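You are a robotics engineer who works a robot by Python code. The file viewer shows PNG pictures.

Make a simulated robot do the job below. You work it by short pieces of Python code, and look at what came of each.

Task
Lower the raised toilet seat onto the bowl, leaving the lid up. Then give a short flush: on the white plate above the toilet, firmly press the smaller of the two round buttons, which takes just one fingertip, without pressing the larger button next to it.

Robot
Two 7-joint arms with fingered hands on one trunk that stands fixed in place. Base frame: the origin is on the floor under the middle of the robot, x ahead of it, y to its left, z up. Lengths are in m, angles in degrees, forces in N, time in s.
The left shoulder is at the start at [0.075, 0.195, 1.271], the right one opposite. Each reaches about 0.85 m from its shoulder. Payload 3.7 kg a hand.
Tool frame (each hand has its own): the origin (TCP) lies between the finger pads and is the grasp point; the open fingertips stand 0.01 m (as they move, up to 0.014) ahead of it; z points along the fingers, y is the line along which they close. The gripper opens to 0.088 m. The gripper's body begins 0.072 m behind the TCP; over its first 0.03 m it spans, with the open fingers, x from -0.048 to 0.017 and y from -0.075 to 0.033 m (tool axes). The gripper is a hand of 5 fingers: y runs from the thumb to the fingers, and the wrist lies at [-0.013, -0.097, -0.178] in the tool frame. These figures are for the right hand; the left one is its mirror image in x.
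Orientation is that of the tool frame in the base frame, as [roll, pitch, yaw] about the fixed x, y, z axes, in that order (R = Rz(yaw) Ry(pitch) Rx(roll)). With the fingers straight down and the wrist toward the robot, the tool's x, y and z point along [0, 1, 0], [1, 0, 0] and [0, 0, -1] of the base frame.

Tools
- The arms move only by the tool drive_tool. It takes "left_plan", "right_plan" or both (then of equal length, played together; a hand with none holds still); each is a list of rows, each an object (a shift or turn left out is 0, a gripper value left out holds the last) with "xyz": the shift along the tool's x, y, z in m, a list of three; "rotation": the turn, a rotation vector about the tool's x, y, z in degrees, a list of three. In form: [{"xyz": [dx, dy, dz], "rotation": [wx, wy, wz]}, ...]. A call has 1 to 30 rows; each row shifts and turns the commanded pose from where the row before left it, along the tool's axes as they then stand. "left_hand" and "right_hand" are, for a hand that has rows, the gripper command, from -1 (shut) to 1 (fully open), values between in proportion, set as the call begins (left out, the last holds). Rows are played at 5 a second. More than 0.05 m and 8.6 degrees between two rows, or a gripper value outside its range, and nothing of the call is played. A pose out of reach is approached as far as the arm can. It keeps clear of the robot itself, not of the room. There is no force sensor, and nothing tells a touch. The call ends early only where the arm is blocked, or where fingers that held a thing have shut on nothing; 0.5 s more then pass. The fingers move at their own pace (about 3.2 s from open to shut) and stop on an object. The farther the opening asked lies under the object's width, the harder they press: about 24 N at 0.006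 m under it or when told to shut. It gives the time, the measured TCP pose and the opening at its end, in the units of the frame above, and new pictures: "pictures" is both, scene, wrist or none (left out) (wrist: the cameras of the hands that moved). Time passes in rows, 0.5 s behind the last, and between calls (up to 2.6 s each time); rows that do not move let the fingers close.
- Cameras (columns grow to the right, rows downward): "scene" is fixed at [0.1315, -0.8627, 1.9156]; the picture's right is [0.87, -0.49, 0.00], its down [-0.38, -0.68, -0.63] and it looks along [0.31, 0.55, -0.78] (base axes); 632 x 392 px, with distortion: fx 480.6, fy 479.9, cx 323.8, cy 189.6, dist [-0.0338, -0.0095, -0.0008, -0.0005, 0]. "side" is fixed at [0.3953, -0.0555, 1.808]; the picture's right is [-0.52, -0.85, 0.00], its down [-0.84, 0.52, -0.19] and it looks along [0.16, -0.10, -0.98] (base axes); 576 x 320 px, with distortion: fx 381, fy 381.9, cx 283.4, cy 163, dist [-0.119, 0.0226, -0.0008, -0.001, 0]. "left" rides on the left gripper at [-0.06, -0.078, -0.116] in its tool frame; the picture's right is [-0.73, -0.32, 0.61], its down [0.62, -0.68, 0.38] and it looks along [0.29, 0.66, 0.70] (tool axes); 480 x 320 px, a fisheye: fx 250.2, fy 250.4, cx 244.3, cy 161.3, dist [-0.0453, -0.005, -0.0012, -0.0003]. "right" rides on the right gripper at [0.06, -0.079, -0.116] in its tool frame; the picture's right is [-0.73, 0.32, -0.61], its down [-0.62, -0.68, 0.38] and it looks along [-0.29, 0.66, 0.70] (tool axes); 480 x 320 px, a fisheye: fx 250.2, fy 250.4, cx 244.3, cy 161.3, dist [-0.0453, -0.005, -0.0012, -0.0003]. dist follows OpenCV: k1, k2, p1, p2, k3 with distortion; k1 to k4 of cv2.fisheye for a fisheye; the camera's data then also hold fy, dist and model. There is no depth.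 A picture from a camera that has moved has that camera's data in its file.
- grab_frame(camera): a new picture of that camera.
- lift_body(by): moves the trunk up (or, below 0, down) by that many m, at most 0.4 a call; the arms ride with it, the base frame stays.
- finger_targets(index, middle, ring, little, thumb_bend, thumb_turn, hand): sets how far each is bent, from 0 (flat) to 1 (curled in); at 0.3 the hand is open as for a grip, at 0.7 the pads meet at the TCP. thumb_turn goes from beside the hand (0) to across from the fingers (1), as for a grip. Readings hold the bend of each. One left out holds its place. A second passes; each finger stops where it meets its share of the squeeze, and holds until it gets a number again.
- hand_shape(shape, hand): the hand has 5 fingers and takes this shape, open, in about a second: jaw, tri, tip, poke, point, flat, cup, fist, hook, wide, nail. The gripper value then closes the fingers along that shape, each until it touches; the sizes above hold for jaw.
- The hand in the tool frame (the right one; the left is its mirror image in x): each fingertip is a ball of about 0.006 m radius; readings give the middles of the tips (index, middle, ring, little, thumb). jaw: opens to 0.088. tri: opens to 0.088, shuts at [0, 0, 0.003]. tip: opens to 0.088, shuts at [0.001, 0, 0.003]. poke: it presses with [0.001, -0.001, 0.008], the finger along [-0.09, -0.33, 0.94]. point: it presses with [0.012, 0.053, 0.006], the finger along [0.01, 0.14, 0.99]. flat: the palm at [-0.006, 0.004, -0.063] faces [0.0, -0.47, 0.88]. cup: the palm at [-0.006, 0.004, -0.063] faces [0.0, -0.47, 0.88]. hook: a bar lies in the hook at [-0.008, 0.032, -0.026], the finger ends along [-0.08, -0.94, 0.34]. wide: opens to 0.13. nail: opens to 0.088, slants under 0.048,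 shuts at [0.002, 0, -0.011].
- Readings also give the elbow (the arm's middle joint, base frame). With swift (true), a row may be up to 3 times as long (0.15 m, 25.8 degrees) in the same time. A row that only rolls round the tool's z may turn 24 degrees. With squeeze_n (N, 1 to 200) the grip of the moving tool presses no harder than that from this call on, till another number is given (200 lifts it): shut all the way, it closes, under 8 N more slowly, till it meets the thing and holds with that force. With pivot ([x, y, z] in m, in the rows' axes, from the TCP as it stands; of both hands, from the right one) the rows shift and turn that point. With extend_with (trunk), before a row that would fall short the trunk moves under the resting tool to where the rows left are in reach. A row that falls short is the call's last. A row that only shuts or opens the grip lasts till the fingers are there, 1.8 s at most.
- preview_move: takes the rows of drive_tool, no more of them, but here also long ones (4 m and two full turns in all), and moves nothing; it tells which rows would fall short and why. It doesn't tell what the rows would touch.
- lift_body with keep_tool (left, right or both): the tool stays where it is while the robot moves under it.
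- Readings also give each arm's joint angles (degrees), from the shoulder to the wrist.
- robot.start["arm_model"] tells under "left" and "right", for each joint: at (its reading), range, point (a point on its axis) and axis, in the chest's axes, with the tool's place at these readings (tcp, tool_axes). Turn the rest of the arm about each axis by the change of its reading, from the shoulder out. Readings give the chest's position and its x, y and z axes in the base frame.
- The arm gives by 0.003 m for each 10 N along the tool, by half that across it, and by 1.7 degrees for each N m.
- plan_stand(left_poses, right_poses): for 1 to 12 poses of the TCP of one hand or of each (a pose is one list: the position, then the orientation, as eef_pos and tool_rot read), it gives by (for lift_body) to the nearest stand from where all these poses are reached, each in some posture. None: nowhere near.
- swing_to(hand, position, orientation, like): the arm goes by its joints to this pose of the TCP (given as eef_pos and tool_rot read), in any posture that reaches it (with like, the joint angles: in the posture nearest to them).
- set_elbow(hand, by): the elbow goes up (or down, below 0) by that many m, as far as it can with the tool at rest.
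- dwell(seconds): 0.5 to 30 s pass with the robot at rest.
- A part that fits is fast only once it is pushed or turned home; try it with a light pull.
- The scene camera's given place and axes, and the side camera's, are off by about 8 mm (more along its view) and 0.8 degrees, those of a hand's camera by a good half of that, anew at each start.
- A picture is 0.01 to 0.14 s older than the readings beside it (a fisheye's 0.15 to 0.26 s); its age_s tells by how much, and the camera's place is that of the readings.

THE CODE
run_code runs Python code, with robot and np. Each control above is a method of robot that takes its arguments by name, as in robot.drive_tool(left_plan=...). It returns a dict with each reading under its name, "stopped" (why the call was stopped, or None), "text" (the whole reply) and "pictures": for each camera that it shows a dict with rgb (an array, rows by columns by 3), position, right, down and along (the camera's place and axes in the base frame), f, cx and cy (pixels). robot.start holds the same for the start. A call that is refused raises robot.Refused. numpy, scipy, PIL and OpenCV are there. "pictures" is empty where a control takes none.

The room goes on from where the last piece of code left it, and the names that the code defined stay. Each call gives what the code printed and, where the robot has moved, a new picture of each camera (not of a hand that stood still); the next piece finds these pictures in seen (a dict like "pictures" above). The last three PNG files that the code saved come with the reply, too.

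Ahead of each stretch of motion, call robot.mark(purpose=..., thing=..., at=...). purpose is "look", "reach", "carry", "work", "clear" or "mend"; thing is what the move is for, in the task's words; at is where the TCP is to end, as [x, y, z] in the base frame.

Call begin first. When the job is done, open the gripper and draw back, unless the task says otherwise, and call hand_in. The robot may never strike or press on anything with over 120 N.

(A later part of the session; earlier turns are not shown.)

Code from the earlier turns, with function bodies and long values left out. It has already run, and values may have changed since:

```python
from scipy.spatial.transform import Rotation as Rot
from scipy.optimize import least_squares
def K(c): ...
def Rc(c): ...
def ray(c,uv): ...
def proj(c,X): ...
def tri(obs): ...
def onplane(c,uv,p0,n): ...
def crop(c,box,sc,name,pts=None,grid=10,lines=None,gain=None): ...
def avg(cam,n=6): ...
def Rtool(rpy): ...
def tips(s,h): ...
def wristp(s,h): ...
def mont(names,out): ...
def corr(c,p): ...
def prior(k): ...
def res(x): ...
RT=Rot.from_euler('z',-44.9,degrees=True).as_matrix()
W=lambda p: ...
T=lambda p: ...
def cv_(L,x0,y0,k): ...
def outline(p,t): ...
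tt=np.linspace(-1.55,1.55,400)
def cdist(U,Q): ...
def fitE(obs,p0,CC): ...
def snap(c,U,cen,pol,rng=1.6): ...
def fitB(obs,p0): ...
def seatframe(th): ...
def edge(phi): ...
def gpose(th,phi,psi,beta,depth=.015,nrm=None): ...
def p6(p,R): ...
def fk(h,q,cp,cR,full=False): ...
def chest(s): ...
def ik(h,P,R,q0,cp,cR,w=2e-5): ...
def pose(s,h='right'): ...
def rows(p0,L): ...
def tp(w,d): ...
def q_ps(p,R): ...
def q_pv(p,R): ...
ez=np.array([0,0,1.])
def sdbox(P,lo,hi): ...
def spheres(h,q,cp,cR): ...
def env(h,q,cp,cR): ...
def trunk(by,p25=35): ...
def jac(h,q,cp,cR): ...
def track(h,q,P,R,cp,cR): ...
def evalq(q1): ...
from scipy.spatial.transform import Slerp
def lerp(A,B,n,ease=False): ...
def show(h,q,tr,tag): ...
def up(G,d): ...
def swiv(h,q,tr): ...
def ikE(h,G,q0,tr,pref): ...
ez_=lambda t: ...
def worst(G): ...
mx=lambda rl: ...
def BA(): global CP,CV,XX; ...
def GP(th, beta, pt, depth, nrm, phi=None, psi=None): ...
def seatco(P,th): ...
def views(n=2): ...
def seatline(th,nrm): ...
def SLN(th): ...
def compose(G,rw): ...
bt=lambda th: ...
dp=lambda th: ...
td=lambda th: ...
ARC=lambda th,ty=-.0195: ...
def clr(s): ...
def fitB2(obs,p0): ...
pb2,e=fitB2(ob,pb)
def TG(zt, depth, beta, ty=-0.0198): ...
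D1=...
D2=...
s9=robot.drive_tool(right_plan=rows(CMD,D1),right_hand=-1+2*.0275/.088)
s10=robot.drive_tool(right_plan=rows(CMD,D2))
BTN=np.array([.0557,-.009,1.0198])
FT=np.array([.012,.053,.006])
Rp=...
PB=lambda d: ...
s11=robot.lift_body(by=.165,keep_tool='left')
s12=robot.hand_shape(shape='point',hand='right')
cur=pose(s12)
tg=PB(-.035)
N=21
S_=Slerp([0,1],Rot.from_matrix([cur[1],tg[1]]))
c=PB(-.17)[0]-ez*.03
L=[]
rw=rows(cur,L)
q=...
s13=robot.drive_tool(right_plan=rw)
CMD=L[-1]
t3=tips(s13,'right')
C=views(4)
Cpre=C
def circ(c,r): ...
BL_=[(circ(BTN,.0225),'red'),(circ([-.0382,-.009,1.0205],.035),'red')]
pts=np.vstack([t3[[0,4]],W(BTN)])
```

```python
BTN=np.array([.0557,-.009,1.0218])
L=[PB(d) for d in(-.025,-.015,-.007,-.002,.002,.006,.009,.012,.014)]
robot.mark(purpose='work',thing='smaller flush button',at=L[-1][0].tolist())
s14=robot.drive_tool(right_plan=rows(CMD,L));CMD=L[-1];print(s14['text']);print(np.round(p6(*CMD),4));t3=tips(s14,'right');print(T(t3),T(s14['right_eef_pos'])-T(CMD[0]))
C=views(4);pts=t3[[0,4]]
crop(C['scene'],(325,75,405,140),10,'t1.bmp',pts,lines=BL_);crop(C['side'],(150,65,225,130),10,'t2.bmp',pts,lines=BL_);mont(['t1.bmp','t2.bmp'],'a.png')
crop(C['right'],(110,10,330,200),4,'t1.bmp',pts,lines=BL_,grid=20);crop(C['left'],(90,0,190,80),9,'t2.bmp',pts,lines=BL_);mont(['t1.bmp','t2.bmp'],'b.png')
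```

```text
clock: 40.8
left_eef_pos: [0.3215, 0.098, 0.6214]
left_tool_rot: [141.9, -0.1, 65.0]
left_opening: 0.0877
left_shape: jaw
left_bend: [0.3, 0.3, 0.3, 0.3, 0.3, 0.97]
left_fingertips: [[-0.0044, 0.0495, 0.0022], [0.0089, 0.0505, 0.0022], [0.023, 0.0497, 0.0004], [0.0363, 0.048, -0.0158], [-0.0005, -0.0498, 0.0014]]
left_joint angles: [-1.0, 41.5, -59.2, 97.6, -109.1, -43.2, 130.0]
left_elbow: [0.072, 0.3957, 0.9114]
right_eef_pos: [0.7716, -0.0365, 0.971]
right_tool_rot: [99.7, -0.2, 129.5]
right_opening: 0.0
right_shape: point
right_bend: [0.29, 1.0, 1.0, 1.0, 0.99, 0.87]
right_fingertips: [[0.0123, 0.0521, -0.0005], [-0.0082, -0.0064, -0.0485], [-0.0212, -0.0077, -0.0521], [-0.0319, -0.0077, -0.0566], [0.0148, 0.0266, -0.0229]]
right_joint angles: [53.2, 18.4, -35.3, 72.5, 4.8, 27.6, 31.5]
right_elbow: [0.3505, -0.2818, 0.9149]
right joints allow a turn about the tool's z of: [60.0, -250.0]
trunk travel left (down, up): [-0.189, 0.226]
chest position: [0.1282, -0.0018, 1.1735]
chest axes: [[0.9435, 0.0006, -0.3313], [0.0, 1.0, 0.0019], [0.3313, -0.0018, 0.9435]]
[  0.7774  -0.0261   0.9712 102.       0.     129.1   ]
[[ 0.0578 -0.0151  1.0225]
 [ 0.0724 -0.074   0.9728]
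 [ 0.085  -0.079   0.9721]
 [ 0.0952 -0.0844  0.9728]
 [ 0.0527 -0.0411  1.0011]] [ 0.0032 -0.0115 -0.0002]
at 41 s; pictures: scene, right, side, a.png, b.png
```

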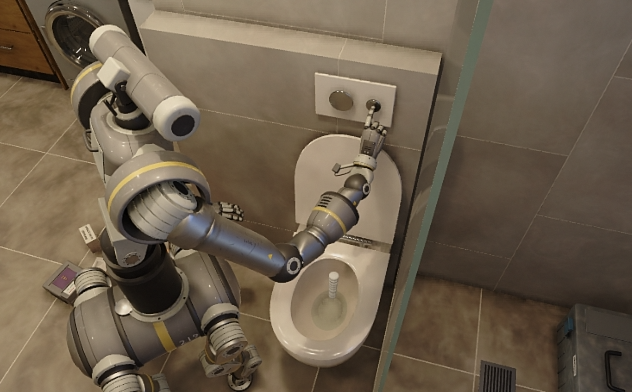

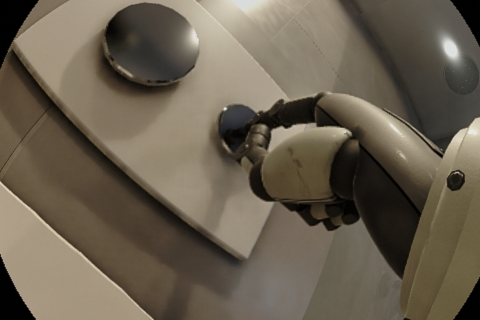

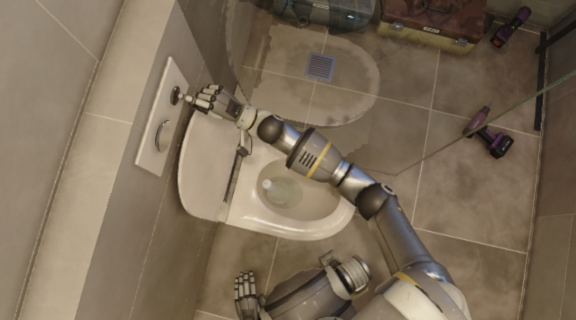

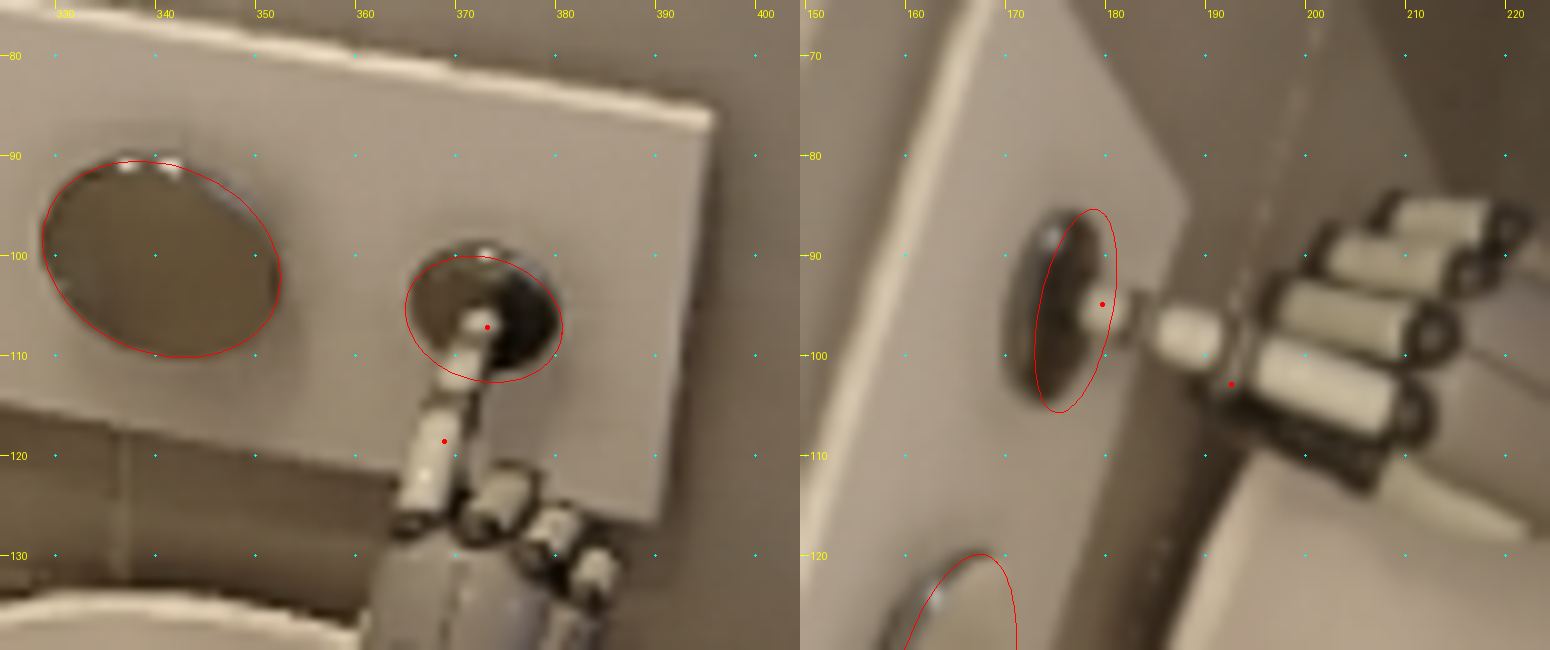

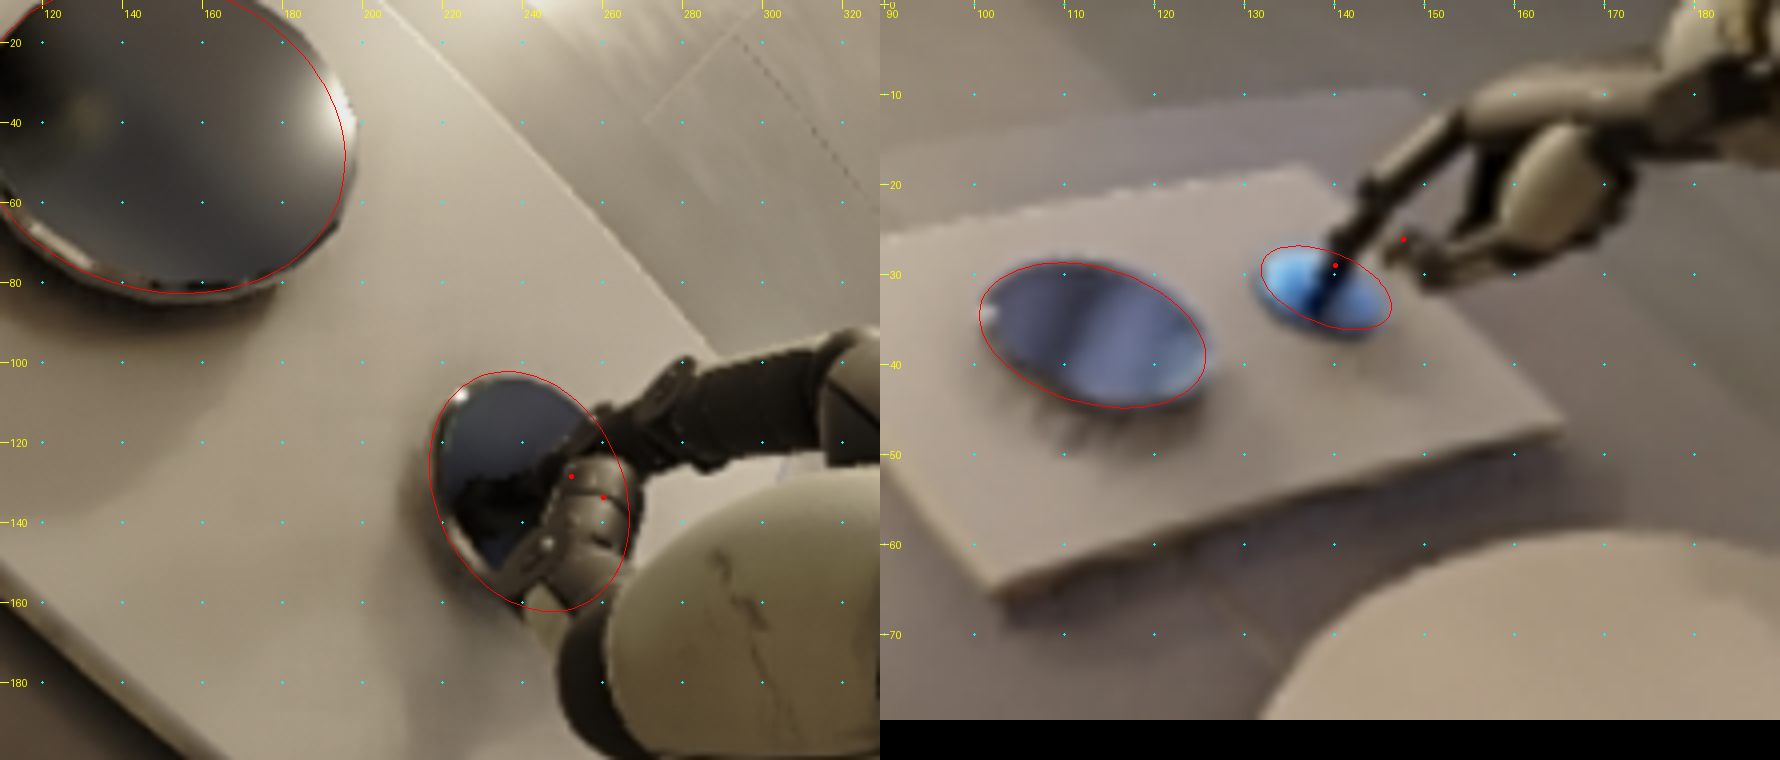

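```python
C2=views(2)
crop(Cpre['scene'],(285,245,385,345),6,'t1.bmp',grid=0);crop(C['scene'],(285,245,385,345),6,'t2.bmp',grid=0);crop(C2['scene'],(285,245,385,345),6,'t3.bmp',grid=0);mont(['t1.bmp','t2.bmp','t3.bmp'],'a.png')
crop(Cpre['side'],(160,78,195,113),16,'t1.bmp',grid=5);crop(C['side'],(160,78,195,113),16,'t2.bmp',grid=5);crop(C2['side'],(160,78,195,113),16,'t3.bmp',grid=5);mont(['t1.bmp','t2.bmp','t3.bmp'],'b.png')
```

```text
at 41 s; pictures: a.png, b.png
```

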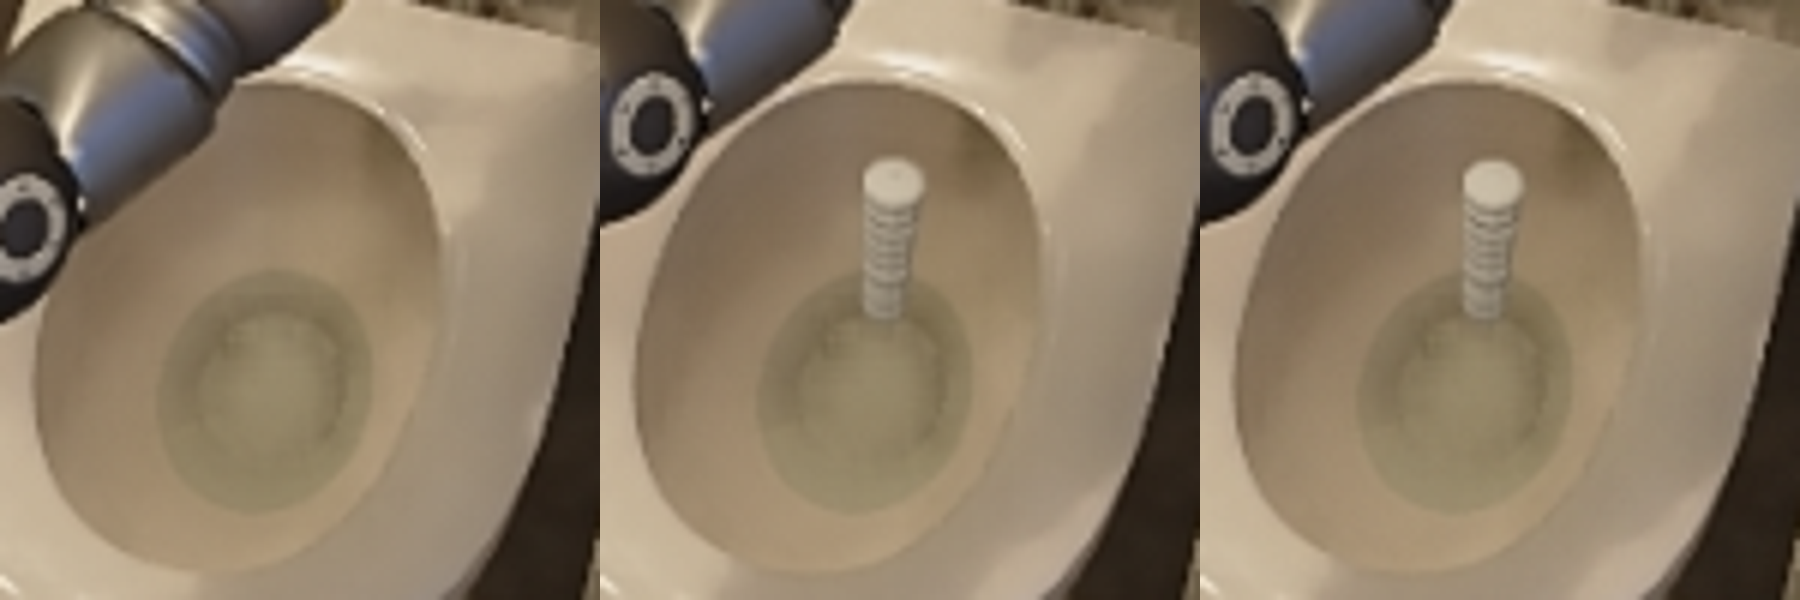

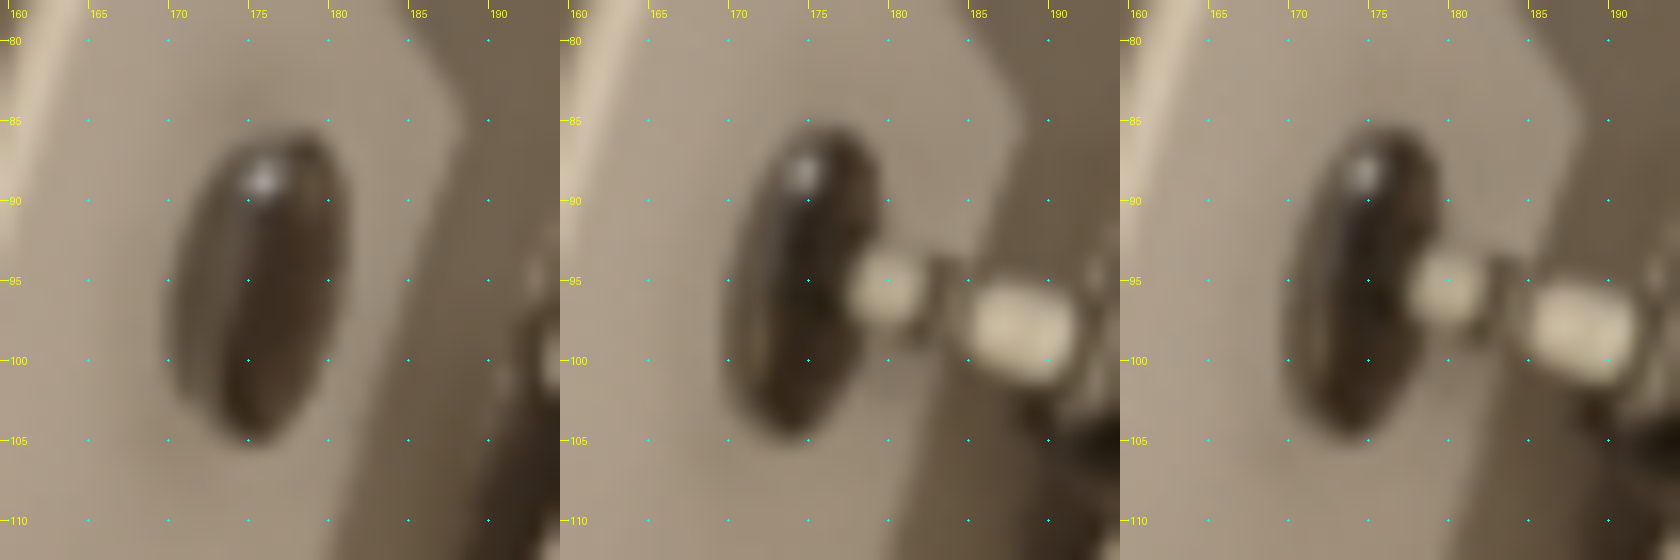

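```python
L=[up(PB(d),[x,0,z]) for d,x,z in[(.004,0,0),(-.012,0,0),(-.035,-.002,-.002),(-.065,-.008,-.008),(-.095,-.016,-.018),(-.122,-.024,-.03),(-.142,-.03,-.04),(-.152,-.033,-.045)]]
robot.mark(purpose='clear',thing='smaller flush button',at=L[-1][0].tolist())
s15=robot.drive_tool(right_plan=rows(CMD,L));CMD=L[-1];print(s15['stopped'],s15['clock'],T(tips(s15,'right'))[0]);clr(s15)
C=views(2)
crop(C['scene'],(255,60,425,375),3,'t1.bmp',grid=0,lines=BL_+SLN(0)[2:]);crop(C['side'],(125,45,375,255),4,'t2.bmp',grid=0,lines=BL_+SLN(0)[2:]);mont(['t1.bmp','t2.bmp'],'a.png')
```

```text
None 42.8 [ 0.0258 -0.1686  0.9782]
left {'wall': np.float64(0.191), 'glass': np.float64(0.517), 'toilet': np.float64(0.112)}
right {'wall': np.float64(0.166), 'glass': np.float64(0.141), 'toilet': np.float64(0.115)}
at 43 s; pictures: scene, right, side, a.png
```

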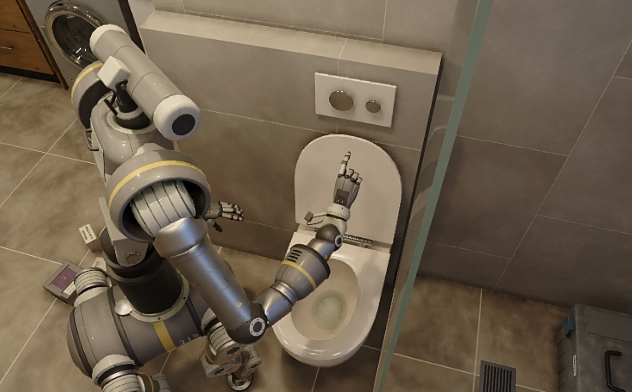

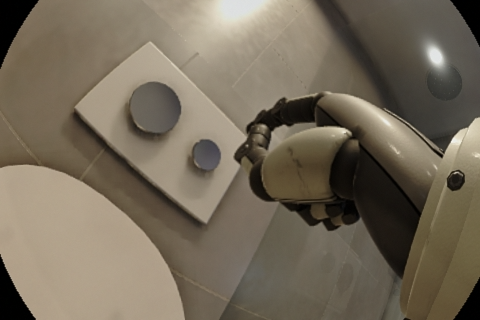

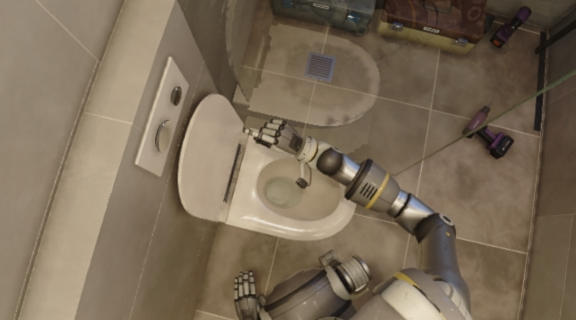

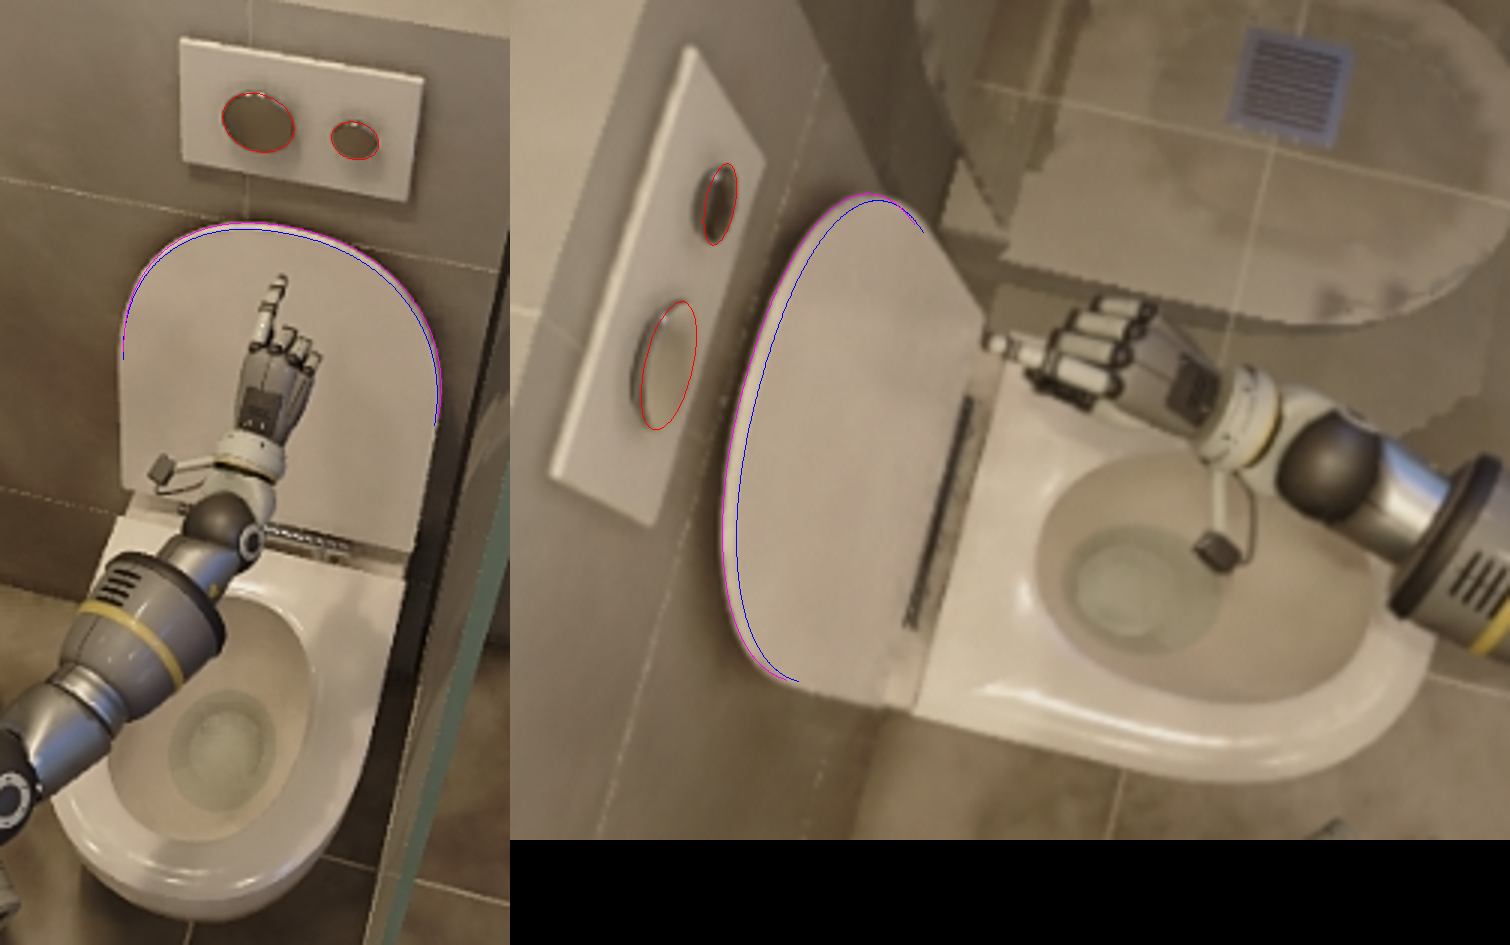

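```python
cm={'pre':(s13,(W(np.array([.0557,-.044,1.0198]))-Rp@FT,Rp)),'press':(s14,PB(.014)),'after':(s15,CMD),'seat':(s9,D1[-1]),'free':(s10,D2[-1])}
for k,(st,G) in cm.items():
    P,R=fk('right',st['right_joint angles'],*chest(st));p,r=pose(st)
    print(k,'meas-FK',(p-P)@RT,Rot.from_matrix(r@R.T).as_rotvec(degrees=True)@RT,'| meas-cmd',(p-G[0])@RT,Rot.from_matrix(r@G[1].T).as_rotvec(degrees=True)@RT)
P,R=fk('right',s13['right_joint angles'],*chest(s13));G=cm['pre'][1];qm=np.array(s14['right_joint angles'])
qc=track('right',qm,PB(.014)[0]+P-G[0],R,*chest(s13));print('joint deflection',qm-qc)
_,_,J=jac('right',qm,*chest(s14));print('null',np.linalg.svd(J)[2][-1])
lev=pose(s14)[1]@FT;Jt=np.degrees(J[:3]+np.cross(J[3:].T,lev).T);print('levers a,b,z\n',RT.T@Jt)
def edgefit(c,c0,r,angs,rng):
    a=np.radians(angs);U=proj(c,W(np.array(c0)+r*np.c_[np.cos(a),0*a,np.sin(a)]));Q=snap(c,U,proj(c,W(c0)),1,rng)
    o=least_squares(lambda b:cdist(proj(c,circ([c0[0],b[0],c0[2]],r)),Q),[c0[1]],loss='soft_l1',f_scale=.2,x_scale=.001);return o.x,len(Q)
for nm,cc,b in[('pre',Cpre,-.009),('pressed',C2,-.005),('after',C,-.009)]:
    print(nm,edgefit(cc['side'],[.0557,b,1.0198],.0218,np.linspace(-50,-25,12),1.2),edgefit(cc['side'],[.0557,b,1.0198],.0218,np.linspace(-150,-125,12),1.2))
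print('stream top',T(tri([(C2['scene'],np.array([333.5,275.])),(C2['side'],np.array([266.5,184.5]))])[0]))
crop(Cpre['right'],(180,100,270,190),7,'t1.bmp',grid=0,gain=.7);crop(C2['right'],(195,88,285,178),7,'t2.bmp',grid=0,gain=.7);crop(C2['side'],(245,165,305,215),10,'t3.bmp');mont(['t1.bmp','t2.bmp','t3.bmp'],'a.png')
```

```text
pre meas-FK [-0.001  -0.0014  0.    ] [ 0.1239  0.0036 -0.047 ] | meas-cmd [ 0.0007 -0.0008 -0.0013] [ 0.2201  0.1776 -0.2003]
press meas-FK [ 0.0002 -0.0005  0.0014] [0.0909 0.0039 0.0909] | meas-cmd [ 0.0032 -0.0115 -0.0002] [ 2.3084 -0.0335  0.3959]
after meas-FK [0.0015 0.0001 0.0009] [-0.0547  0.0997  0.0705] | meas-cmd [ 0.0026 -0.0009  0.0004] [ 0.0211  0.1989 -0.1   ]
seat meas-FK [ 0.0006 -0.0002  0.0007] [-0.0982  0.0834  0.0705] | meas-cmd [-0.0018 -0.0011 -0.0011] [ 0.3024 -0.0241 -0.0045]
free meas-FK [ 0.0015 -0.0003  0.0011] [ 0.0522 -0.0789 -0.1632] | meas-cmd [-0.0007 -0.0006  0.0003] [ 0.0687 -0.1536 -0.2017]
joint deflection [-0.8328  0.3733  0.7192 -0.425   0.2535  3.18   -0.0928]
null [-0.133  -0.1782  0.3577 -0.     -0.7521 -0.0197  0.5066]
levers a,b,z
 [[ 0.1042  0.4033  0.4282 -0.2968  0.0987 -0.1336  0.0081]
 [ 0.1022 -0.2634 -0.1646 -0.023  -0.0395 -0.0981 -0.0121]
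 [ 0.6287 -0.1496  0.2923  0.4229  0.0736  0.1706  0.0219]]
pre (array([-0.0095]), 12) (array([-0.0088]), 12)
pressed (array([-0.0053]), 12) (array([-0.0052]), 12)
after (array([-0.0096]), 12) (array([-0.0087]), 12)
stream top [-0.0058 -0.1928  0.3537]
at 43 s; pictures: a.png
```

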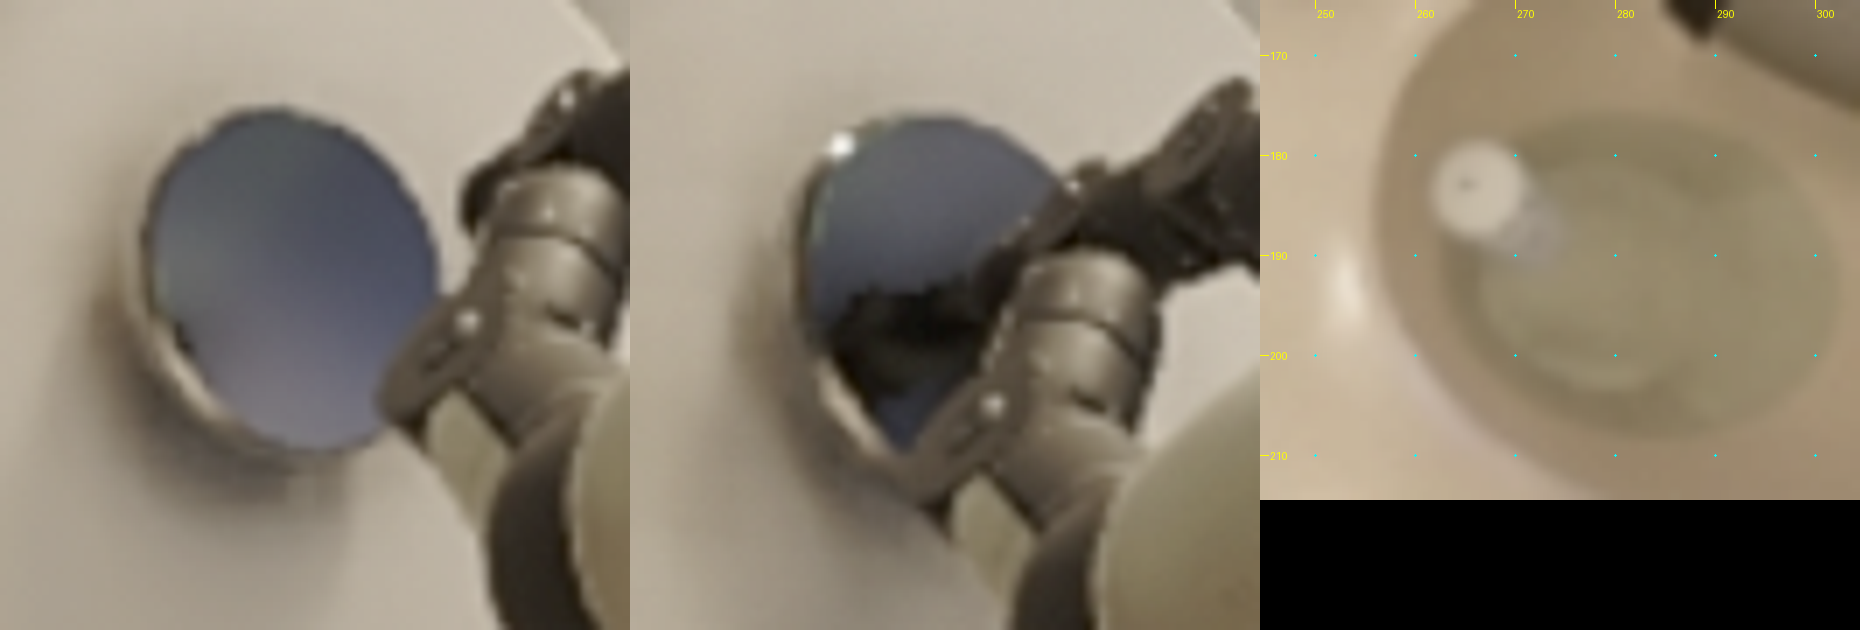

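```python
s16=robot.hand_shape(shape='jaw',hand='right');print(s16['stopped'],s16['right_opening'],T(tips(s16,'right')));clr(s16)
```

```text
None 0.0829 [[ 0.0316 -0.1668  0.9752]
 [ 0.0461 -0.1677  0.971 ]
 [ 0.0598 -0.172   0.9651]
 [ 0.0716 -0.1858  0.9655]
 [ 0.0336 -0.1876  0.8801]]
left {'wall': np.float64(0.191), 'glass': np.float64(0.517), 'toilet': np.float64(0.112)}
right {'wall': np.float64(0.166), 'glass': np.float64(0.14), 'toilet': np.float64(0.115)}
at 44 s; pictures: scene, side
```

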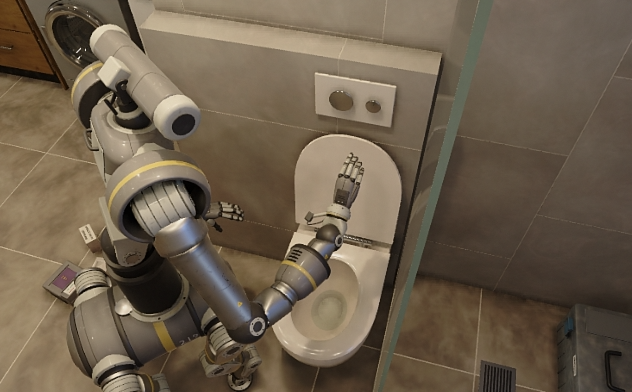

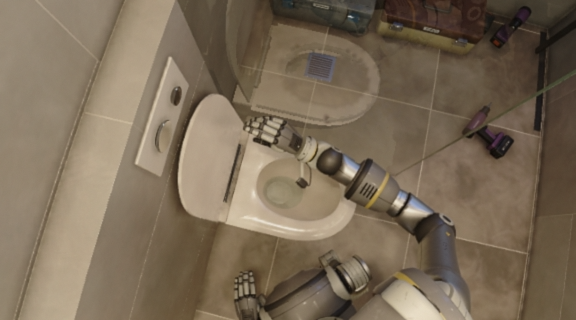

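Request:
hand_in()

```text
Handed in.
```

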